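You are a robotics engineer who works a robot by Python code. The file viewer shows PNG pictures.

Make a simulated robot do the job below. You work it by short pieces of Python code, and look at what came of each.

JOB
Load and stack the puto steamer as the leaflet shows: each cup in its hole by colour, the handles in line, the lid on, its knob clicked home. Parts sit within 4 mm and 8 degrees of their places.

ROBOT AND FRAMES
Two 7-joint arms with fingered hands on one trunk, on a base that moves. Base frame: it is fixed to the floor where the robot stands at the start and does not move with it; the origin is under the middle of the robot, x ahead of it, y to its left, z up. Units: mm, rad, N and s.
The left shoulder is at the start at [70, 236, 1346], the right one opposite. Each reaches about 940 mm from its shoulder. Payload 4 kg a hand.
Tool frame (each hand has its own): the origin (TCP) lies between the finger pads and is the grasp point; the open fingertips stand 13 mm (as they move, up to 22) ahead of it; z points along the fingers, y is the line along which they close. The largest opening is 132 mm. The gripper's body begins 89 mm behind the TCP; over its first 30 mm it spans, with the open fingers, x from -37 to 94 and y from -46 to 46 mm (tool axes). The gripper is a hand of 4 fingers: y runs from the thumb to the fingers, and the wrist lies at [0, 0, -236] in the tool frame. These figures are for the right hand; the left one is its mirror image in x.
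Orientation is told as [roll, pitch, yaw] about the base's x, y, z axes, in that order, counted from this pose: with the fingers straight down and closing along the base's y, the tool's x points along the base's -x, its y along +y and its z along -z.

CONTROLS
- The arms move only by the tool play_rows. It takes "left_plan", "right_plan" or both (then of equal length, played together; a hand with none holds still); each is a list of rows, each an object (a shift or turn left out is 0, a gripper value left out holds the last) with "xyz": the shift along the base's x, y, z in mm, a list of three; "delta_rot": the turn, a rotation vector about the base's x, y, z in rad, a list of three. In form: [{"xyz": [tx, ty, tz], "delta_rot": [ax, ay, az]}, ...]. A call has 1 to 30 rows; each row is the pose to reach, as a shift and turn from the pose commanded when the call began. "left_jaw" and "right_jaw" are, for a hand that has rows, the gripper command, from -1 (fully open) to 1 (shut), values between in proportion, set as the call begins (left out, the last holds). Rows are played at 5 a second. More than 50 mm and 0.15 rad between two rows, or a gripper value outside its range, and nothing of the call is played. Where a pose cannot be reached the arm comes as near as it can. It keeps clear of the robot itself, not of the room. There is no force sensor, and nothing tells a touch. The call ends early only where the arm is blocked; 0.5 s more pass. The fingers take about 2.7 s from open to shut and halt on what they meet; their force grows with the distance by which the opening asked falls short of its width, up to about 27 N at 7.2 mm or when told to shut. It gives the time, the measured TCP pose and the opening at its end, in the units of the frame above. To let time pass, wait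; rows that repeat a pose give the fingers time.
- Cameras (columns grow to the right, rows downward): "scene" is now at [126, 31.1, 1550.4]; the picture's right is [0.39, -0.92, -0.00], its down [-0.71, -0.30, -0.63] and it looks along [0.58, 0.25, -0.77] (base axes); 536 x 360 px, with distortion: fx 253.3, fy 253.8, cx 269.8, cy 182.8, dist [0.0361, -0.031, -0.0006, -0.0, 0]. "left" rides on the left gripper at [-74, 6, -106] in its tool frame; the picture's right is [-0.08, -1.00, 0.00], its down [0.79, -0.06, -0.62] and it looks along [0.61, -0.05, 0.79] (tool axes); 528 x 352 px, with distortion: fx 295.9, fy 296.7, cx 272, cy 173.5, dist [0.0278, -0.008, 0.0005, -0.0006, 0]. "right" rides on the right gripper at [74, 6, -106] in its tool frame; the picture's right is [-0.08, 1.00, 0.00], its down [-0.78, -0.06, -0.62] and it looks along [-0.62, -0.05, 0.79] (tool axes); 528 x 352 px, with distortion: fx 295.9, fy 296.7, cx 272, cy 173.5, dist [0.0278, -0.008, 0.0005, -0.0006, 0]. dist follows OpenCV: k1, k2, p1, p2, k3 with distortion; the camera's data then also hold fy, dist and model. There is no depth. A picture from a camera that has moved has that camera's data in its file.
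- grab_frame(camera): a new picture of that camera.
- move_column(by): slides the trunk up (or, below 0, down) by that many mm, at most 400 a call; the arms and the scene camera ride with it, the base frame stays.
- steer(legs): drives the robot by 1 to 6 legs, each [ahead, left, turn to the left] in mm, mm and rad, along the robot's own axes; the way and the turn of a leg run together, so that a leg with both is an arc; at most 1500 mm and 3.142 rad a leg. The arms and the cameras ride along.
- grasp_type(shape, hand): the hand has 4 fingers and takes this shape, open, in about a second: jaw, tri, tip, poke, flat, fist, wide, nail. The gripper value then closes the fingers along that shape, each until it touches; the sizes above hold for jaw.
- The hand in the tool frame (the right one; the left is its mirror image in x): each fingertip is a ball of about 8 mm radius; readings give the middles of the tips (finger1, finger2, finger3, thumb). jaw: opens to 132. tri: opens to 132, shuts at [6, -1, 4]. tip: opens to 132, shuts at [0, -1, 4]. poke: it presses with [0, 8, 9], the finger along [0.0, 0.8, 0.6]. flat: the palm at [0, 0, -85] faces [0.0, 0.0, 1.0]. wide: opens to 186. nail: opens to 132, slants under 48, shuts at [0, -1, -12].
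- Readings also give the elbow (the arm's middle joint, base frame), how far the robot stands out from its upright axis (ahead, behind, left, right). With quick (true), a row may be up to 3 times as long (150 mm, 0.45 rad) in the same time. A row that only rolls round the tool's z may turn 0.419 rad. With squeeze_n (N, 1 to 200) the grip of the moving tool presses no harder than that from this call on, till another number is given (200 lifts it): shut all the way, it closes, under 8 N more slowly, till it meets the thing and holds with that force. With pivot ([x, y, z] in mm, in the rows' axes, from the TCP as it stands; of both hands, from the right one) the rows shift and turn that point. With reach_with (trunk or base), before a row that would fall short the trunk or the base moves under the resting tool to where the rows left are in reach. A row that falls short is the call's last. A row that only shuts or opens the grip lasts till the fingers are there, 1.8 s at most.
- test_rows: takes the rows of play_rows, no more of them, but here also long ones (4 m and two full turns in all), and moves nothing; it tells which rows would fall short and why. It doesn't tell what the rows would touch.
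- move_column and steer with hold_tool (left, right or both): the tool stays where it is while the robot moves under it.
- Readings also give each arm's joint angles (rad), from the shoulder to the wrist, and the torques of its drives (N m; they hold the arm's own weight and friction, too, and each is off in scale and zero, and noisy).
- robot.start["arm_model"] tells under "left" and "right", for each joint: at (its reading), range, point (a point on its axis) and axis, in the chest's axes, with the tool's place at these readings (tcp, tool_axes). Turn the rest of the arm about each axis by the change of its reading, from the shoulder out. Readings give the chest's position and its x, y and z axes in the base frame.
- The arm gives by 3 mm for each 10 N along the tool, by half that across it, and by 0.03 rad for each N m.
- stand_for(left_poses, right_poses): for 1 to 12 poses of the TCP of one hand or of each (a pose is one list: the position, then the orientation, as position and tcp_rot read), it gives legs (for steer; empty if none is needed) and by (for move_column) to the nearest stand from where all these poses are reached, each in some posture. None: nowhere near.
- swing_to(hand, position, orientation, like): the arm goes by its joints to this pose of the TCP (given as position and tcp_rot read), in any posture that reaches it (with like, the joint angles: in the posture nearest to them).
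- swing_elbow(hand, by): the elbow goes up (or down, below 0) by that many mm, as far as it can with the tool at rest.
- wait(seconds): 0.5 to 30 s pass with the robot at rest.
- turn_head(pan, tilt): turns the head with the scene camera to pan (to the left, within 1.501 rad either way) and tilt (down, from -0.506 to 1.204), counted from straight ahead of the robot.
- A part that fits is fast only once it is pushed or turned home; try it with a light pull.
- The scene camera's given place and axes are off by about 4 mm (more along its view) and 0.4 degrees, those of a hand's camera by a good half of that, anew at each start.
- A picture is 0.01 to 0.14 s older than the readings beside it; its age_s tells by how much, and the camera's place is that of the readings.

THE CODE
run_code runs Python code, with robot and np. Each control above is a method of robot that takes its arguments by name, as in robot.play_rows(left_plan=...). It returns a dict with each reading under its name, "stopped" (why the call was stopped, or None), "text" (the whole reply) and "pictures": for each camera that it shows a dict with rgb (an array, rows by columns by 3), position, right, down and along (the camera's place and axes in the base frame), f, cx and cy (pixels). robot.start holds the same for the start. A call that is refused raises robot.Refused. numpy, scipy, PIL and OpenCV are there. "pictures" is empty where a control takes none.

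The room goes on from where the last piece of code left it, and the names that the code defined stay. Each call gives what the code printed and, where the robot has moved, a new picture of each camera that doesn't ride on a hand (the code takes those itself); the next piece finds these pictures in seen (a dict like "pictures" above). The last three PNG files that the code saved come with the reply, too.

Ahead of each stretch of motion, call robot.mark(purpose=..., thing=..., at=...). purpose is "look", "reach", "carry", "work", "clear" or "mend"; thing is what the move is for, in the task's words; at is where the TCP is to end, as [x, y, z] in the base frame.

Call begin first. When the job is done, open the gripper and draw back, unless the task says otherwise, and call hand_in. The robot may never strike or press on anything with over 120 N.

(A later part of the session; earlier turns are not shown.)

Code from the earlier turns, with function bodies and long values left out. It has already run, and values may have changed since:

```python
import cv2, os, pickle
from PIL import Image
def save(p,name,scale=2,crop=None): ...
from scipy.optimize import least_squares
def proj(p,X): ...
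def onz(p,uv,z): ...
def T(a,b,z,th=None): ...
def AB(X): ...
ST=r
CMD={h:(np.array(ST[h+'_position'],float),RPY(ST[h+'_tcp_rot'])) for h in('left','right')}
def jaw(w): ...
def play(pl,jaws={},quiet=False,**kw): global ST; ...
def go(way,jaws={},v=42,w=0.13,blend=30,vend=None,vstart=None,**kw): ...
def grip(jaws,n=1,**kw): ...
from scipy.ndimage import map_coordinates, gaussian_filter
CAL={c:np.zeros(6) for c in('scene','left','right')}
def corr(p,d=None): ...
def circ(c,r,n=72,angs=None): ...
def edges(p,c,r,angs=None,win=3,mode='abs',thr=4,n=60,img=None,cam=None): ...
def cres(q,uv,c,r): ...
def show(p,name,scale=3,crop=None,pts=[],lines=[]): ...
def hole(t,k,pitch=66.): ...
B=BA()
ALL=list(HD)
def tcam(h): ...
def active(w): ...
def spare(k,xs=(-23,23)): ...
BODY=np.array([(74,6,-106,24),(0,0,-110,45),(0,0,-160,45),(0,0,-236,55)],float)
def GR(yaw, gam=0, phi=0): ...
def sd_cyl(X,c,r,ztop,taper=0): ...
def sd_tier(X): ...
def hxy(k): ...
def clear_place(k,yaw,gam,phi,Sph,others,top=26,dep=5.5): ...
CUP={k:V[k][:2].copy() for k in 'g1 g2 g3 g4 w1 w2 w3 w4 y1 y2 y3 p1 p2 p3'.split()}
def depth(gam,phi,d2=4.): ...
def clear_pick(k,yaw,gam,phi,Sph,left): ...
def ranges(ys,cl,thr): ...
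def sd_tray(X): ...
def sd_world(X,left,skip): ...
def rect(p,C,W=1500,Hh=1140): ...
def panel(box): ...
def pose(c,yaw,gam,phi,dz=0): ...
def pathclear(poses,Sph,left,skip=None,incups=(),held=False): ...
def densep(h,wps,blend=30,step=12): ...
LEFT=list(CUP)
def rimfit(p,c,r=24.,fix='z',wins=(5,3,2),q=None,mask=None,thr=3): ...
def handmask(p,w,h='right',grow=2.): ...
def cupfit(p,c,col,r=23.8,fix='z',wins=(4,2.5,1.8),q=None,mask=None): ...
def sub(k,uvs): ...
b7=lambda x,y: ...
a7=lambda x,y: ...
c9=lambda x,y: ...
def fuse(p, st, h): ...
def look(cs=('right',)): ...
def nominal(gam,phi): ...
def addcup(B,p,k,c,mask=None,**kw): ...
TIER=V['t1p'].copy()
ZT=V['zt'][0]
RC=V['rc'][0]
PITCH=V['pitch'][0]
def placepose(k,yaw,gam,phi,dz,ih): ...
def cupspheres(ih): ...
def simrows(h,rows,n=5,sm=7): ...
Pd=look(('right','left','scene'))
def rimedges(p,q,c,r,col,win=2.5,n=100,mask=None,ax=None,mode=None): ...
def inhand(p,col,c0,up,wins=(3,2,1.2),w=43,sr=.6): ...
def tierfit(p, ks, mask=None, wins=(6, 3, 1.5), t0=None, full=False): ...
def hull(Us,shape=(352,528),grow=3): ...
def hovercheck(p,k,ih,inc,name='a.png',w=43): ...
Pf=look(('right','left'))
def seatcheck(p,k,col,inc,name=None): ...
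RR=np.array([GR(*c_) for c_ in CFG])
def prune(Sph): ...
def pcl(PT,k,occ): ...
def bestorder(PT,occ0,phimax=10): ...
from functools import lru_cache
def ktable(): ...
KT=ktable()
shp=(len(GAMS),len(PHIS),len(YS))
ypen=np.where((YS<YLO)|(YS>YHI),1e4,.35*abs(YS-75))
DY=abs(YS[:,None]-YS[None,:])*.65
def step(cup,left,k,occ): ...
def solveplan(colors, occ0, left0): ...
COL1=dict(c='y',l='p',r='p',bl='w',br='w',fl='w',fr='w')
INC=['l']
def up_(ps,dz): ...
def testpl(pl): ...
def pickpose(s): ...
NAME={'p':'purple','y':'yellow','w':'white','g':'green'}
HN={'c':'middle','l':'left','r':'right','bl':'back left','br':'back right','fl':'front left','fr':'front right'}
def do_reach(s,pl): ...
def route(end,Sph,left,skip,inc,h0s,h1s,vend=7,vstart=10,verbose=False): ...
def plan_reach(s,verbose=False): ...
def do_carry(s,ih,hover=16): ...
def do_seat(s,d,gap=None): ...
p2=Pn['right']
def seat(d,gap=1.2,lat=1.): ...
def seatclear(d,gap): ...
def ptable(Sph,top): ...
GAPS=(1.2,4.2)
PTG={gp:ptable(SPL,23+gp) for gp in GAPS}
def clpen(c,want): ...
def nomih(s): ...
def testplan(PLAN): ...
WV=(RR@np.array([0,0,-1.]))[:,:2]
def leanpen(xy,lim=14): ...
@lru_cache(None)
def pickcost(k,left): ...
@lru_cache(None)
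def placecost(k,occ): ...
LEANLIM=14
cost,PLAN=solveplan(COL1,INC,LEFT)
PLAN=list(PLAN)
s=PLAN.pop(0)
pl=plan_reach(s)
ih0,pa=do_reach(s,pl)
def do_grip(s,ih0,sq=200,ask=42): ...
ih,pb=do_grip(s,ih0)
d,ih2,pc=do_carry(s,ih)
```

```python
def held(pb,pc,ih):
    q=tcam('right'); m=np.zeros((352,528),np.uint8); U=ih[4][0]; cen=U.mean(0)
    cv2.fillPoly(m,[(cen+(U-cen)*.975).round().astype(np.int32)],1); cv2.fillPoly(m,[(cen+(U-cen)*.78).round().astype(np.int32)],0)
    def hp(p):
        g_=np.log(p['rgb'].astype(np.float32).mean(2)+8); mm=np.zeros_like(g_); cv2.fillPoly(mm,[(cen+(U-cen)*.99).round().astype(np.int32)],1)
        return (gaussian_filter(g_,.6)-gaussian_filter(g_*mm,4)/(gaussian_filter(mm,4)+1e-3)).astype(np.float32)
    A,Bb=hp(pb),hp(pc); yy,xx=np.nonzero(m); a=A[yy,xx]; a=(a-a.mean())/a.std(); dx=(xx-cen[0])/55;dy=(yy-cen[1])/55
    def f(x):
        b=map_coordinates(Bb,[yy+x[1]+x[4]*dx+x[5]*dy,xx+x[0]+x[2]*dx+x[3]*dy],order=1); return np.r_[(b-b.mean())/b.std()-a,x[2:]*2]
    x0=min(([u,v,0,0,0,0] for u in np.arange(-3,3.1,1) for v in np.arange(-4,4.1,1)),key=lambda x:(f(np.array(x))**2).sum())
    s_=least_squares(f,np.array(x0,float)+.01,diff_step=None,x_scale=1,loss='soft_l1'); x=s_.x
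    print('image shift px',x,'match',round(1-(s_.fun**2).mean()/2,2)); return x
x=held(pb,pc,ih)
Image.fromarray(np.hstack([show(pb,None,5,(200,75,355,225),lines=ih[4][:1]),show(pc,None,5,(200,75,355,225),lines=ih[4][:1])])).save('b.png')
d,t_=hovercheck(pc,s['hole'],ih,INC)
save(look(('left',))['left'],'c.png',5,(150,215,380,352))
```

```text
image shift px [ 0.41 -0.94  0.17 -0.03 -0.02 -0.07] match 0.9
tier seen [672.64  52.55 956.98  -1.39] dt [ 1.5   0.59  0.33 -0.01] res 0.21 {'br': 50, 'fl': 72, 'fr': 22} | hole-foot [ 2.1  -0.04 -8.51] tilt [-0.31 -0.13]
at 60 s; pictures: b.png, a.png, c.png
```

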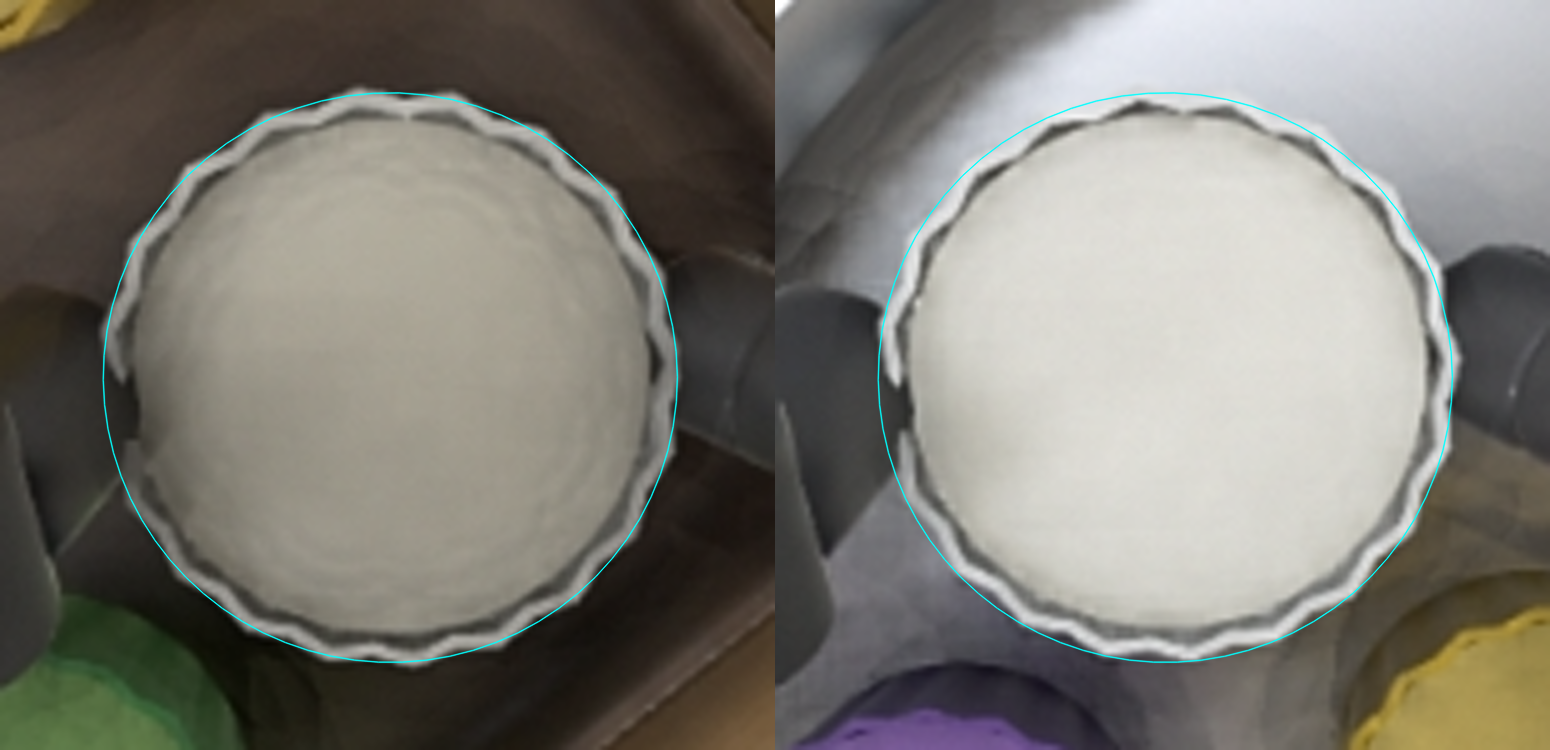

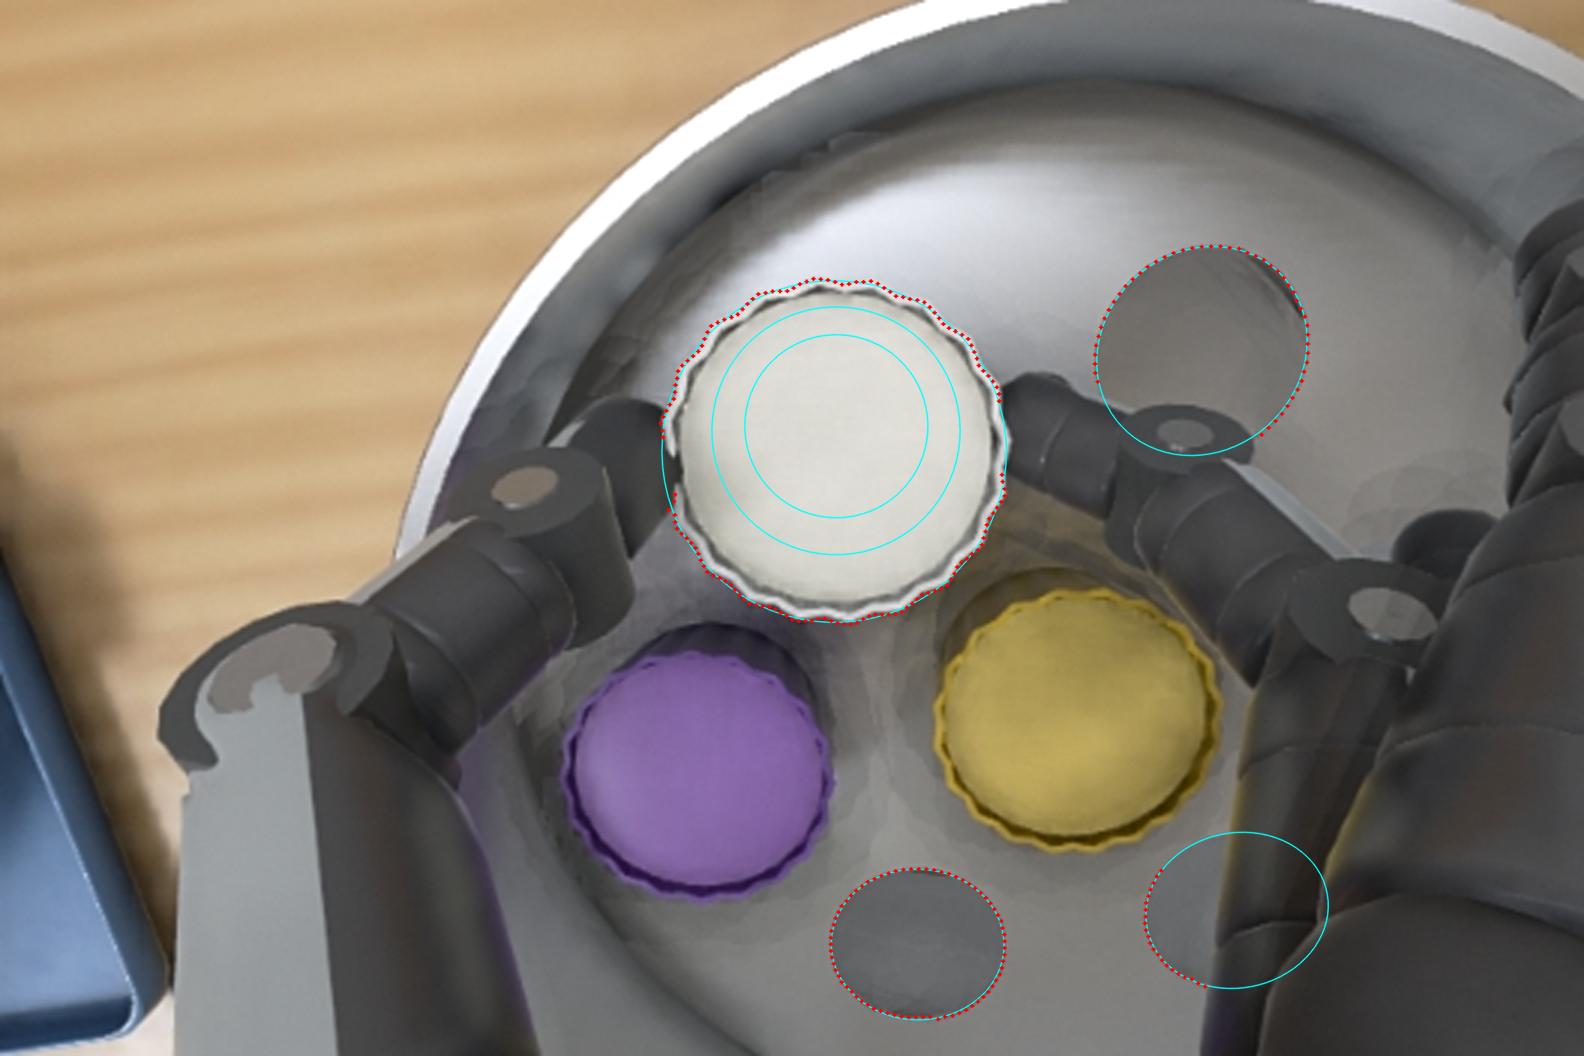

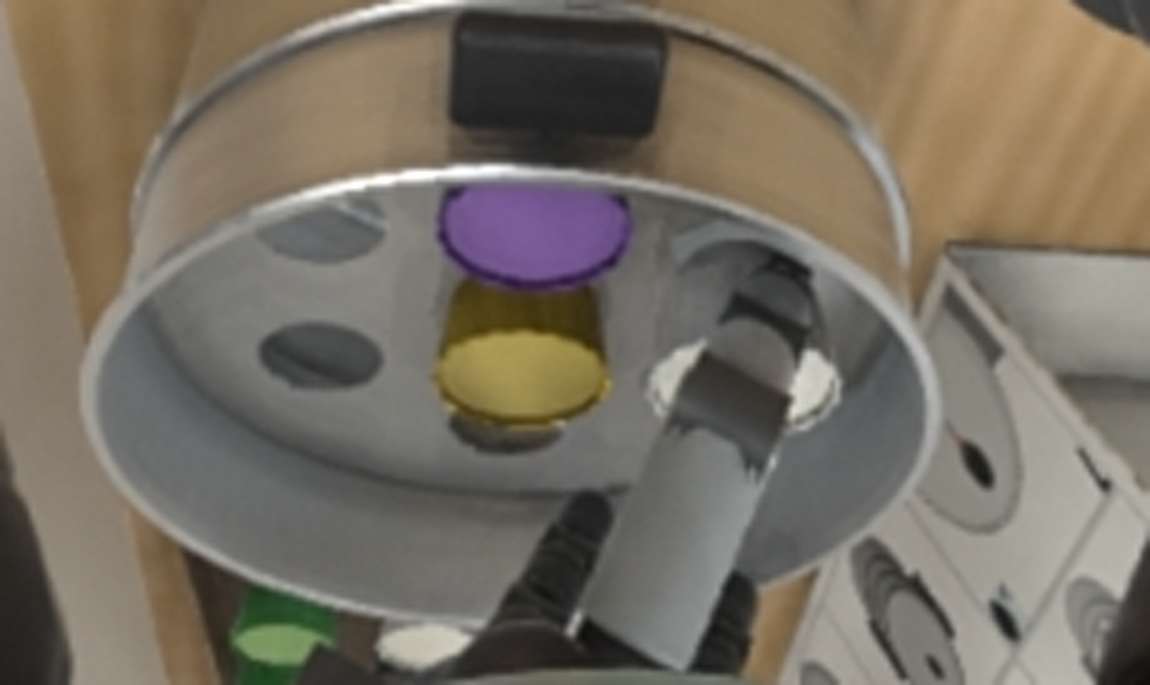

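```python
def shifted(ih,x):
    q=tcam('right'); sc=np.linalg.norm(ih[0]-q['position'])/q['f']
    dd=(np.array(q['right'])*x[0]+np.array(q['down'])*x[1])*sc
    return (ih[0]+dd,ih[1],ih[2],ih[3],[U+x[:2] for U in ih[4]],ih[5]+x[:2])
def do_carry(s,ih,pb,hover=16):
    gp_=(s['hole'],s['yplace'],s['gam'],s['phi'])
    Sph=np.vstack([active(44),spare(84),spare(90),spare(102),BODY,cupspheres(ih)]); end=placepose(*gp_,hover,ih)
    left=[k for k in LEFT if k!=s['cup']]
    pl=route(end,Sph,left,None,INC,CARRYH,(50,65),vend=7,vstart=8); assert testpl(pl)
    robot.mark(purpose='carry',thing=NAME[s['cup'][0]]+' cup into the '+HN[s['hole']]+' hole',at=list(placepose(*gp_,0,ih)[0]))
    r=play(pl); LEFT.remove(s['cup']); p=look()['right']
    x=held(pb,p,ih); ih2=shifted(ih,x); print('spare',r['right_fingertips'][0],r['right_fingertips'][2])
    d,t=hovercheck(p,s['hole'],ih2,INC); print('clear at seat (grip, open, spare 78..102)',seatclear(d,s['gap'])); return d,ih2,p
CARRYH=(60,90,120,150)
def do_seat(s,d,gap=None):
    gap=s['gap'] if gap is None else gap
    r=seat(d,gap); p1=look()['right']; print(r['right_fingertips'][0],r['right_fingertips'][2])
    robot.mark(purpose='clear',thing=NAME[s['cup'][0]]+' cup',at=list(CMD['right'][0]+[0,0,50]))
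    r=grip({'right':jaw(53.5)}); Pn=look(('right','left')); p2=Pn['right']; INC.append(s['hole'])
    q=corr(p2); ln=[proj(q,circ(hole(TIER,k,PITCH)+[0,0,23],RC)) for k in INC]; ql=corr(Pn['left'])
    Image.fromarray(np.hstack([show(p1,None,1.5),show(p2,None,1.5,lines=ln)])).save('b.png'); show(Pn['left'],'c.png',4,(150,205,380,352),lines=[proj(ql,circ(hole(TIER,s['hole'],PITCH)+[0,0,23],RC))])
    return Pn
ih2=shifted(ih,x); d,t_=hovercheck(pc,s['hole'],ih2,INC); print(seatclear(d,s['gap']))
Pn=do_seat(s,d)
```

```text
tier seen [672.64  52.55 956.98  -1.39] dt [ 1.5   0.59  0.33 -0.01] res 0.21 {'br': 50, 'fl': 72, 'fr': 22} | hole-foot [ 1.75  0.2  -8.41] tilt [-0.31 -0.13]
[5.8, 2.3, 1.3, 4.0, 8.3, 6.1, 4.9]
right abz [729.6   84.33 979.3 ] err [ 0.55  0.35 -0.44] rot err [ 4. -3.  1.] open 42.8
t 60.8 stopped None chest [ 171.5   226.34 1347.  ]
[22.5, 91.4, -3.2] [-22.5, 91.4, -2.6]
right abz [729.59  84.55 979.5 ] err [ 0.54  0.57 -0.24] rot err [ 5. -0.  2.] open 52.2
t 62.3 stopped None chest [ 171.58  226.52 1347.  ]
at 62 s; pictures: scene, a.png, b.png, c.png
```

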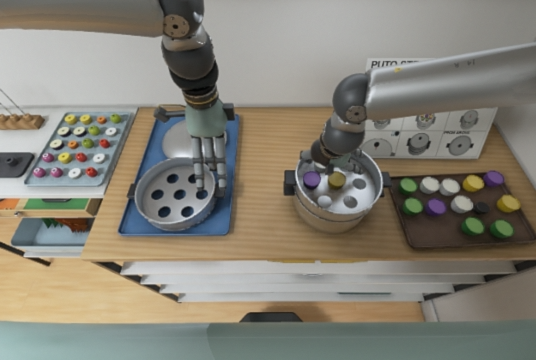

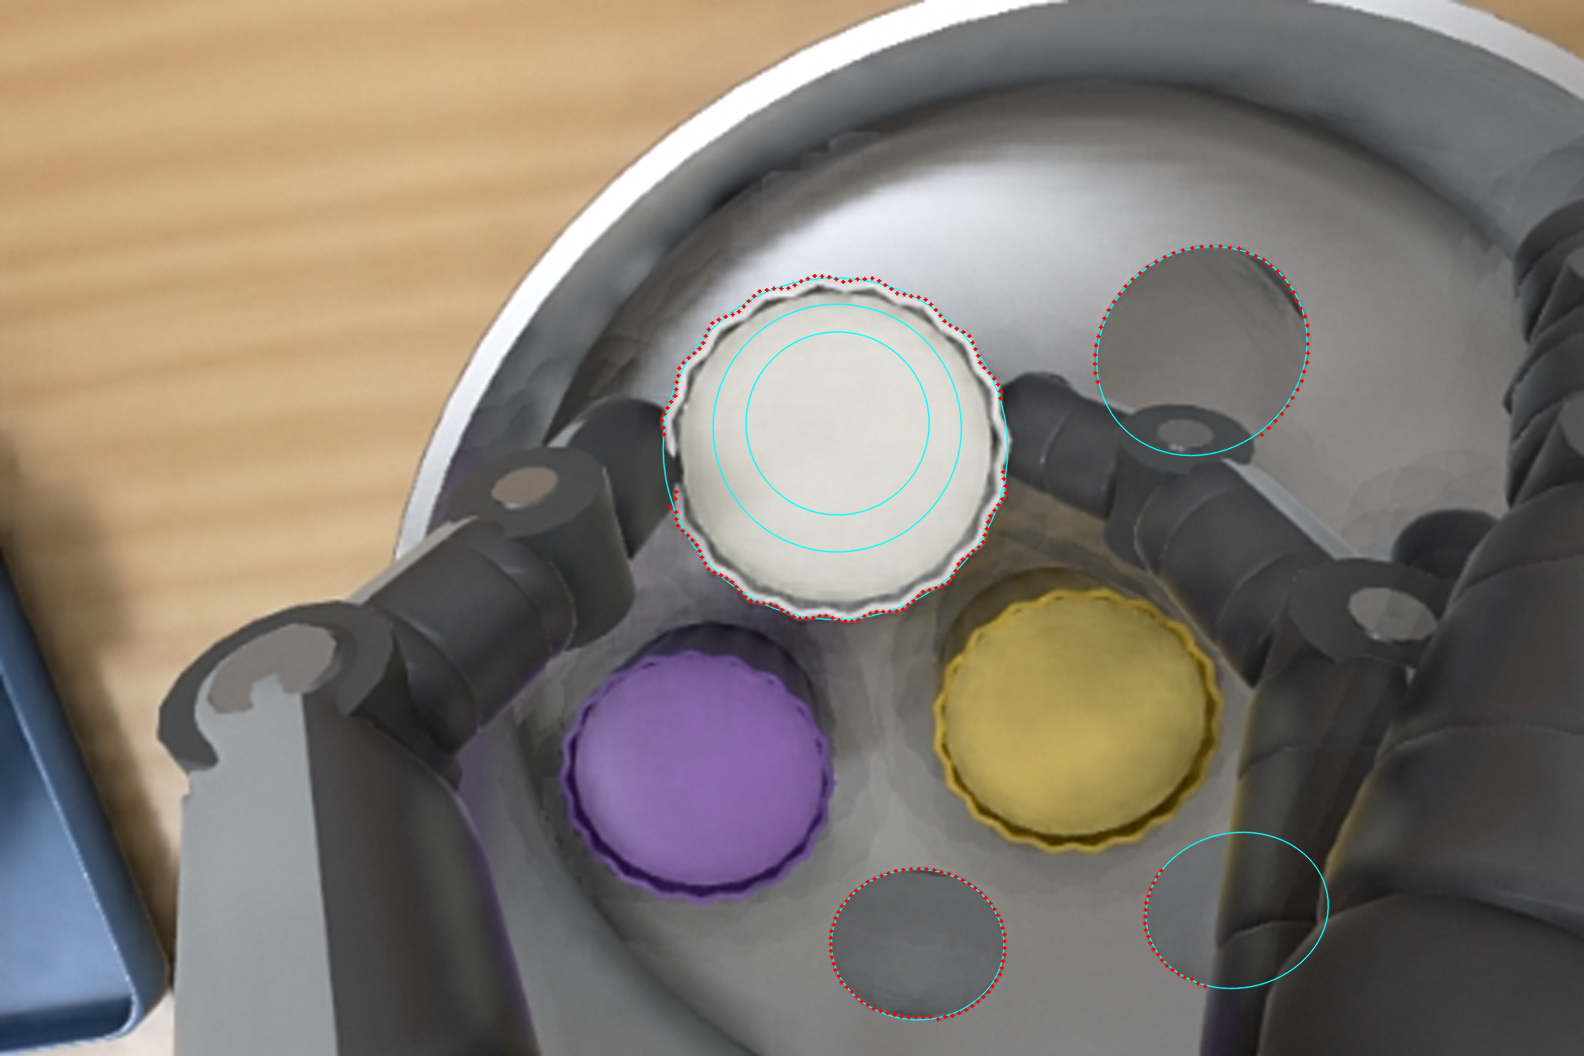

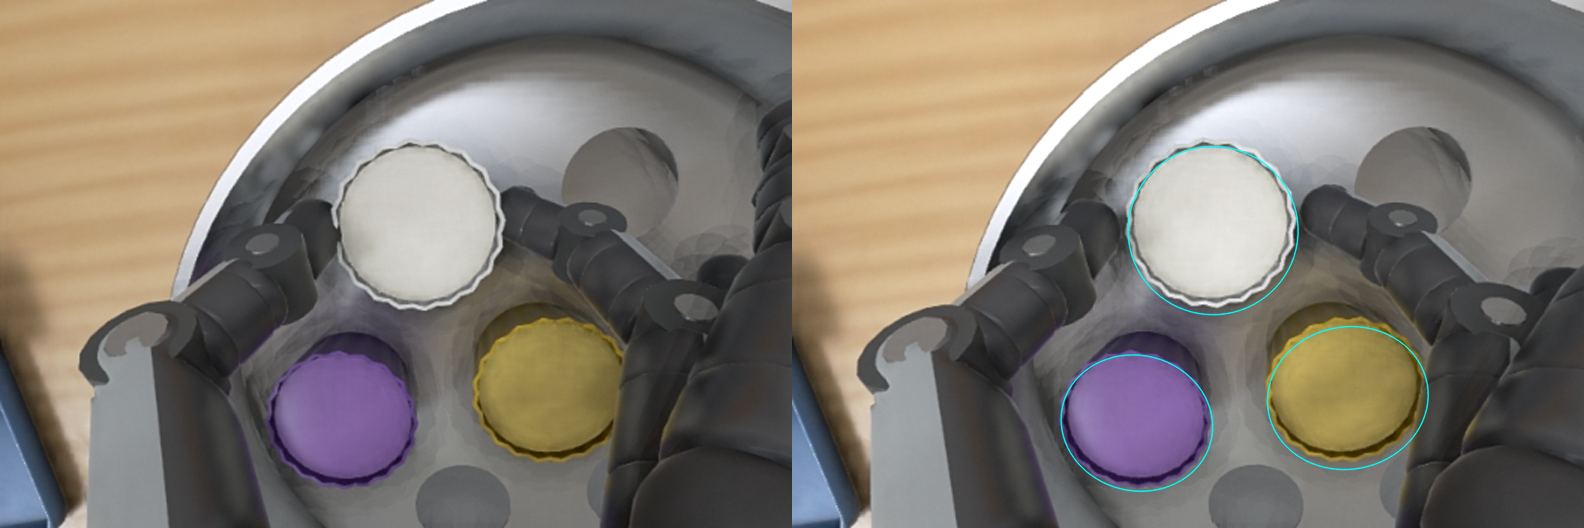

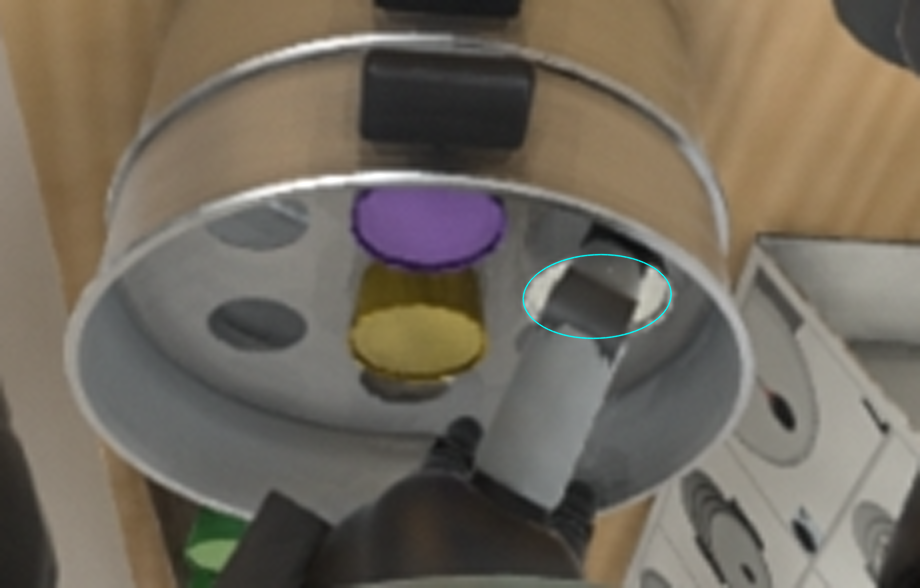

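```python
def seat(d,gap=1.2,lat=1.):
    p0,Rr_=CMD['right']; d=d+.8*(LASTP['tcp'][0]-p0); dl=np.r_[d[:2]*lat,0]; dz=d[2]-9+gap
    return go({'right':[(p0+dl+[0,0,min(0,d[2]+4)],Rr_),(p0+dl+[0,0,dz],Rr_)]},v=7,blend=2,vend=3)
print(pathclear([up_(CMD['right'],z) for z in range(0,30,3)],active(57.5),[],None,[]).round(1))
s=PLAN.pop(0); print(s); pl=plan_reach(s); print([round(p[0][2]-CMD['right'][0][2],1) for p in pl['right'][:4]])
ih0,pa=do_reach(s,pl)
```

```text
[0.4 0.8 2.  2.3 2.7 3.  3.3 3.4 4.2 5.6]
{'cup': 'w1', 'hole': 'br', 'gam': -20, 'phi': 4, 'ypick': 130, 'yplace': 120, 'gap': 4.2, 'clpick': 6.0, 'clplace': 4.2}
route 17 rows (50, 130, (45, 45)) clear start 0.4 end 5.6
[np.float64(8.2), np.float64(25.5), np.float64(44.9), np.float64(49.4)]
right abz [ 706.18 -247.68  895.4 ] err [-0.04  0.54  0.16] rot err [-2.  3. -0.] open 57.2
t 66.1 stopped None chest [ 170.66  226.17 1343.9 ]
cup vs pinch: across -1.4 along 0.9 up 0.4 n 160 [0.2  0.04]
at 66 s; pictures: scene, a.png
```

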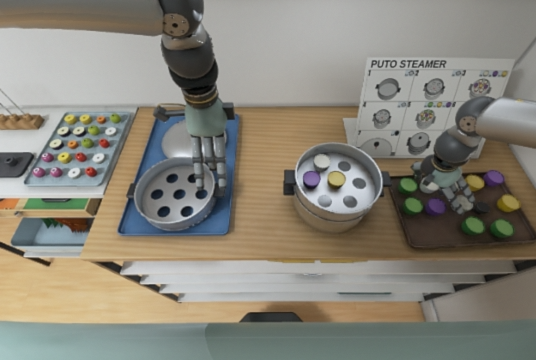

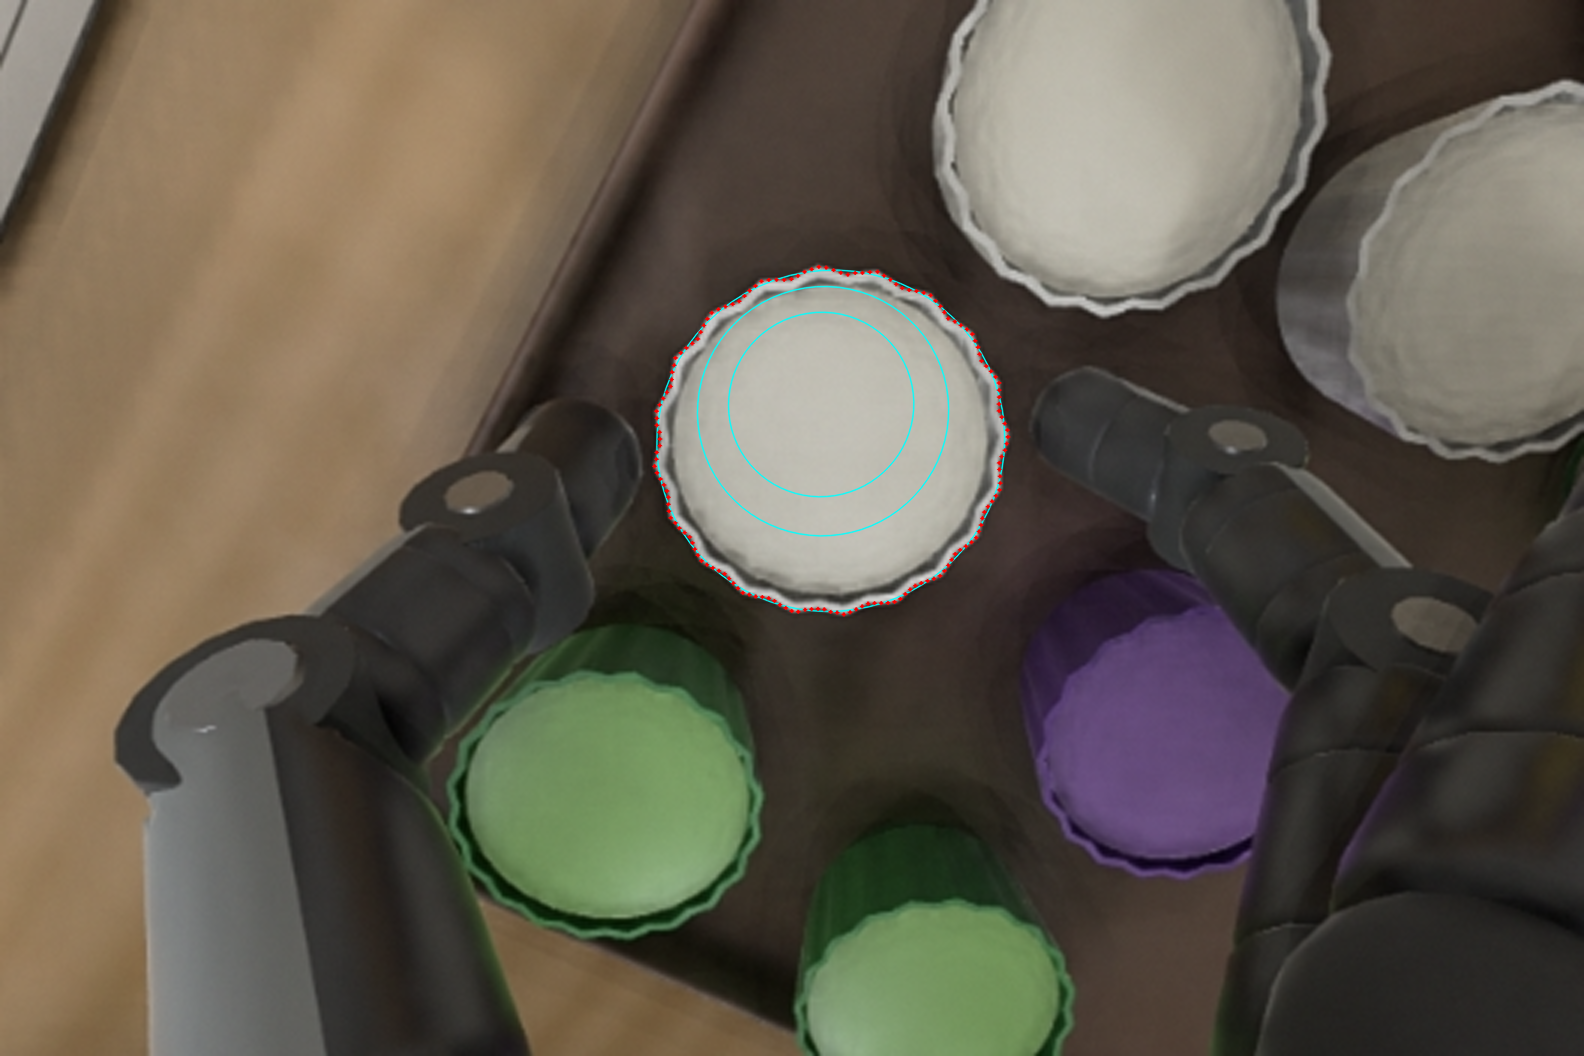

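```python
ih,pb=do_grip(s,ih0)
d,ih2,LASTP=do_carry(s,ih,pb)
```

```text
right abz [ 706.28 -249.91  895.9 ] err [-0.85 -0.56  0.66] rot err [-2.  3.  2.] open 41.7
t 67.3 stopped None chest [ 170.66  226.17 1343.9 ]
gripped [ 2.28  0.27 -1.49] vs nominal [ 0.54  1.03 -0.9 ] tilt [0.06 0.43] spare [23.1, 98.7, -9.3] [-22.7, 99.1, -9.8]
route 15 rows (120, 65, (45, 45)) clear start -0.7 end 7.9
right abz [726.39  19.28 995.3 ] err [-0.01 -0.11  0.84] rot err [-3.  4. -3.] open 41.7
t 71.5 stopped None chest [ 172.68  227.02 1345.  ]
image shift px [ 0.4   0.03  0.05  0.01 -0.06  0.03] match 0.96
spare [22.2, 93.0, -4.7] [-22.9, 89.5, -1.5]
tier seen [672.68  51.85 956.86  -1.37] dt [ 1.53 -0.1   0.21  0.01] res 0.2 {'r': 27, 'fl': 35} | hole-foot [ 1.8   0.75 -8.66] tilt [-0.19  0.44]
clear at seat (grip, open, spare 78..102) [5.0, 2.0, 9.4, 8.4, 6.5, 5.4, 7.1]
at 72 s; pictures: scene, a.png
```

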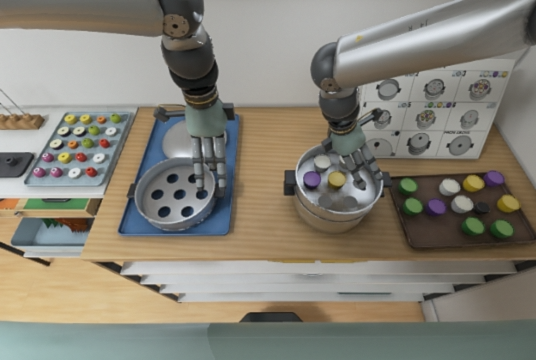

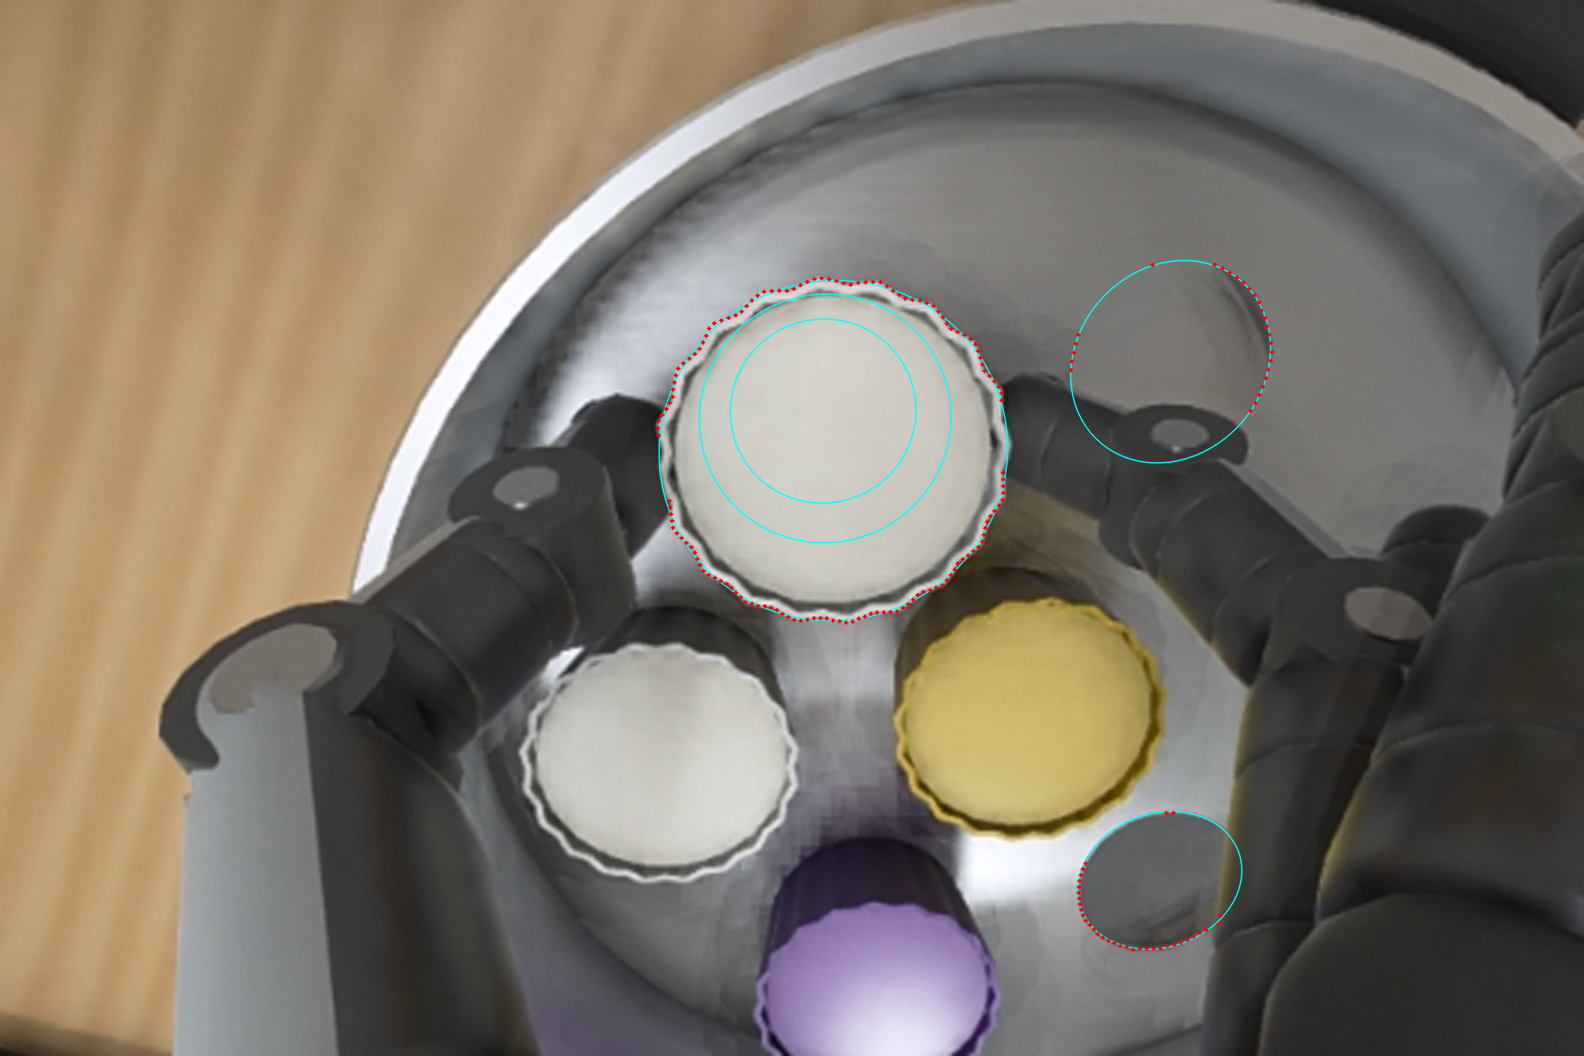

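```python
Pn=do_seat(s,d)
# calibrate the rim's edges against the holes, for later views with few open holes
def rimobs(p,t,mask,win=3):
    q=corr(p); c=T(t[0],t[1],t[2]+39.3); o=[]
    for r_ in RIMR:
        e=edges(p,c,r_,win=win,n=180,thr=4,cam=q)
        if len(e): e=e[mask[e[:,1].round().astype(int),e[:,0].round().astype(int)]==0]
        o.append(e)
    return o
RIMR=[106.5,111.9]
for p,ks in((pc,['br','fl','fr']),(LASTP,['r','fl']),(Pd['right'],['c','bl','fl'])):
    m=handmask(p,43,grow=4); t,E,res=tierfit(p,ks,m|hull(ih2[4])); q=corr(p)
    for e,r_ in zip(rimobs(p,t,m,5),RIMR):
        X=onz(q,e,t[2]+39.3); rr=np.hypot(*(X-T(*t[:3]))[:,:2].T); print(r_,len(e),np.median(rr).round(2),np.percentile(rr,[20,80]))
```

```text
right abz [728.35  19.5  980.9 ] err [ 0.15 -0.07 -0.78] rot err [-3.  4. -3.] open 42.3
t 72.6 stopped None chest [ 172.59  227.06 1345.  ]
[23.3, 94.2, -6.6] [-22.5, 96.2, -7.4]
right abz [728.66  19.69 981.  ] err [ 0.46  0.12 -0.68] rot err [-3.  4. -3.] open 52.5
t 74.1 stopped None chest [ 172.59  227.06 1345.  ]
106.5 32 106.89 [106.82 107.03]
111.9 25 110.41 [110.37 110.45]
106.5 48 106.78 [106.68 106.88]
111.9 22 110.3 [110.22 110.79]
106.5 36 108.47 [108.04 108.92]
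111.9 36 109.15 [108.66 111.68]
at 74 s; pictures: scene, b.png, c.png
```

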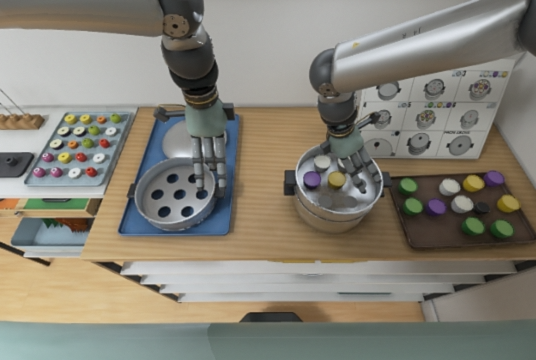

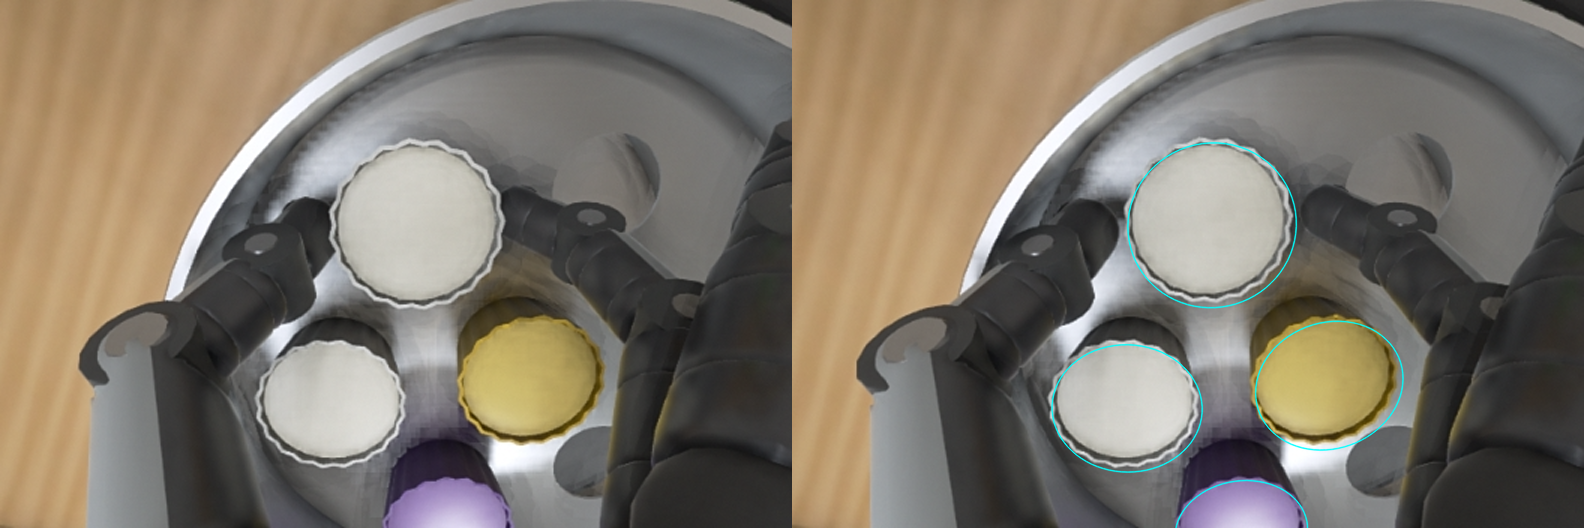

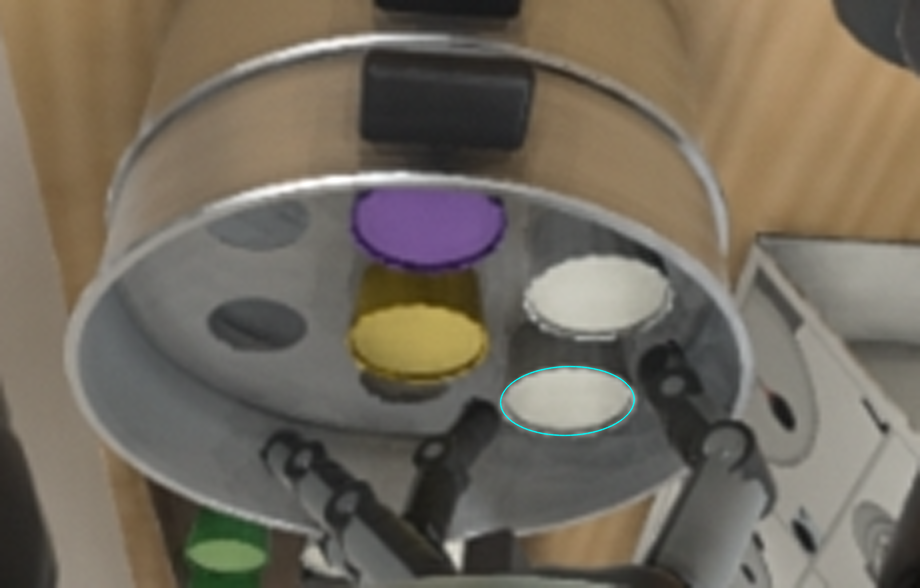

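```python
RIMR=[106.85,110.35]
def addhover(p,ks,m,tn='t1p'):
    t,E,res=tierfit(p,ks,m)
    for k,e in E.items():
        f=cres(corr(p),e,hole(t,k,PITCH),18.16); e=e[abs(f)<.9]
        B.circle(p,e,[tn,'pitch','hr'],lambda V,k=k:(hole(V[tn],k,V['pitch'][0]),V['hr'][0]),sig=.4,neff=3*len(e)/72+.5)
for p,ks in((pc,['br','fl','fr']),(LASTP,['r','fl']),(Pd['right'],['c','bl','fl']),(Pf['right'],['c','bl','fl']),(p2,['r','fl','fr'])):
    addhover(p,ks,handmask(p,50,grow=3)|hull(ih2[4]))
mk=handmask(pa,57)
for k in 'w1 w2 w3 p1 g1 g2'.split(): print(k,CUP[k].round(1),addcup(B,pa,k,T(*CUP[k],ZT),mk,wins=(4,2.5,1.5)))
V=B.solve(); B.out(['right','t1p','pitch','zt','rc']+[k for k in V if k.startswith('c_')])
```

```text
w1 [ 707.8 -248.8] ([707.3, -249.9], 93, np.float64(0.71))
w2 [ 701.  -305.4] ([700.5, -305.9], 56, np.float64(0.9))
w3 [ 643.6 -319.7] None
p1 [ 633.7 -241.6] ([632.8, -241.7], 50, np.float64(0.64))
g1 [ 704.7 -182.6] ([703.7, -182.7], 71, np.float64(0.59))
g2 [ 636.6 -177.3] ([635.4, -177.5], 56, np.float64(0.59))
right [-2.11  1.37  1.66  5.07  2.04 -2.14] +- [0.41 0.51 0.64 0.86 1.12 0.98]
t1p [671.27  52.77 957.76  -1.29] +- [0.37 0.36 0.78 0.08]
pitch [65.75] +- [0.11]
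zt [898.35] +- [0.81]
rc [24.04] +- [0.06]
c_p2 [ 579.13 -259.15] +- [0.47 0.45]
c_w3 [ 643.34 -319.84] +- [0.53 0.48]
c_g2 [ 636.23 -177.5 ] +- [0.48 0.47]
c_w2 [ 700.8  -305.56] +- [0.57 0.5 ]
c_p1 [ 633.43 -241.71] +- [0.5  0.46]
c_y1 [ 568.75 -189.94] +- [0.51 0.55]
c_g3 [ 575.44 -323.31] +- [0.51 0.48]
c_g4 [ 568.79 -400.68] +- [0.77 0.74]
c_w4 [ 582.09 -456.93] +- [0.87 0.83]
c_y2 [ 714.18 -383.19] +- [1.05 0.8 ]
c_y3 [ 645.31 -457.09] +- [0.96 0.9 ]
c_g1 [ 704.24 -182.87] +- [0.54 0.48]
c_w1 [ 707.56 -249.64] +- [0.55 0.48]
at 74 s; pictures: none, as the robot has not moved
```

```python
def adopt(tn='t1p'):
    global TIER,ZT,RC,PITCH
    for c_ in CAL: CAL[c_]=V[c_].copy()
    TIER=V[tn].copy(); ZT=V['zt'][0]; RC=V['rc'][0]; PITCH=V['pitch'][0]
    for k in CUP:
        if 'c_'+k in V: CUP[k]=V['c_'+k].copy()
adopt(); PC=np.array([0,-0.2,4.2])
def depth(gam,phi,d2=4.3): return d2+((GR(0,gam,phi)@(np.array([0,30,5.2])-PC))[2])
def tierfit(p,ks,mask=None,wins=(6,3,1.5),t0=None,rimmask=None):
    q=corr(p); t0=np.array(TIER if t0 is None else t0); t=t0.copy()
    for w_ in wins:
        E={}
        for k in ks:
            e=edges(p,hole(t,k,PITCH),18.16,win=w_,n=72,thr=2.,cam=q)
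            if mask is not None and len(e): e=e[mask[e[:,1].round().astype(int),e[:,0].round().astype(int)]==0]
            if len(e)>5: E[k]=e
        ER=[(e,r_) for e,r_ in zip(rimobs(p,t,rimmask,min(w_,4)),RIMR) if len(e)>5] if rimmask is not None else []
        def f(t):
            return np.concatenate([cres(q,e,hole(t,k,PITCH),18.16) for k,e in E.items()]+[.5*cres(q,e,T(t[0],t[1],t[2]+39.3),r_) for e,r_ in ER]+[(t-t0)*[.5,.5,1.5,4]])
        s=least_squares(f,t,loss='cauchy',f_scale=.7); t=s.x
    if rimmask is not None: E['rim']=np.vstack([e for e,_ in ER]+[np.zeros((0,2))])
    return t,E,np.median(abs(s.fun))
def hovercheck(p,k,ih,inc,name='a.png',w=43):
    q=corr(p); m0=handmask(p,w,grow=3)|hull(ih[4]); m=m0.copy(); pt,Rt=p['tcp']
    for o in inc:
        h_=hole(TIER,o,PITCH); m|=hull([proj(q,circ(h_+[0,0,23],26)),proj(q,circ(h_,23))])
    ks=[o for o in ALL if o not in inc]
    yy,xx=np.mgrid[0:352:1,0:528:1]; X=onz(q,np.c_[xx.ravel(),yy.ravel()],TIER[2]+39.3); rr=np.hypot(*(X[:,:2]-T(*TIER[:3])[:2]).T).reshape(352,528); m|=(rr>104).astype(np.uint8)
    t,E,res=tierfit(p,ks,m,rimmask=m0)
    foot=pt+Rt@(ih[0]-30*ih[1]); d=hole(t,k,PITCH)-foot
    print('tier seen dt',t-TIER,'res',round(res,2),{o:len(e) for o,e in E.items()},'| hole-foot',AB(d+[0,0,2]),'tilt',np.degrees(AB(Rt@ih[1])[:2]))
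    show(p,name,3,pts=list(E.values())+[ih[5]],lines=ih[4][:1]+[proj(q,circ(hole(t,o,PITCH),18.16)) for o in E if o!='rim']+[proj(q,circ(hole(t,o,PITCH)+[0,0,23],RC)) for o in inc])
    return d+[0,0,2],t
s=PLAN.pop(0); print(s); pl=plan_reach(s)
ih0,pa=do_reach(s,pl); PICKS=[(s,pa)]
```

```text
{'cup': 'p1', 'hole': 'r', 'gam': -25, 'phi': 0, 'ypick': 55, 'yplace': 55, 'gap': 1.2, 'clpick': 15.4, 'clplace': 4.5}
route 16 rows (80, 45, (45, 45)) clear start 0.3 end 8.0
right abz [ 634.58 -241.    897.7 ] err [ 0.3  -0.86 -0.76] rot err [ 3. -2. -3.] open 56.7
t 78.6 stopped None chest [ 171.78  225.01 1347.3 ]
cup vs pinch: across 6.3 along -2.6 up 6.9 n 24 [-0.03  0.29]
at 79 s; pictures: scene, a.png
```

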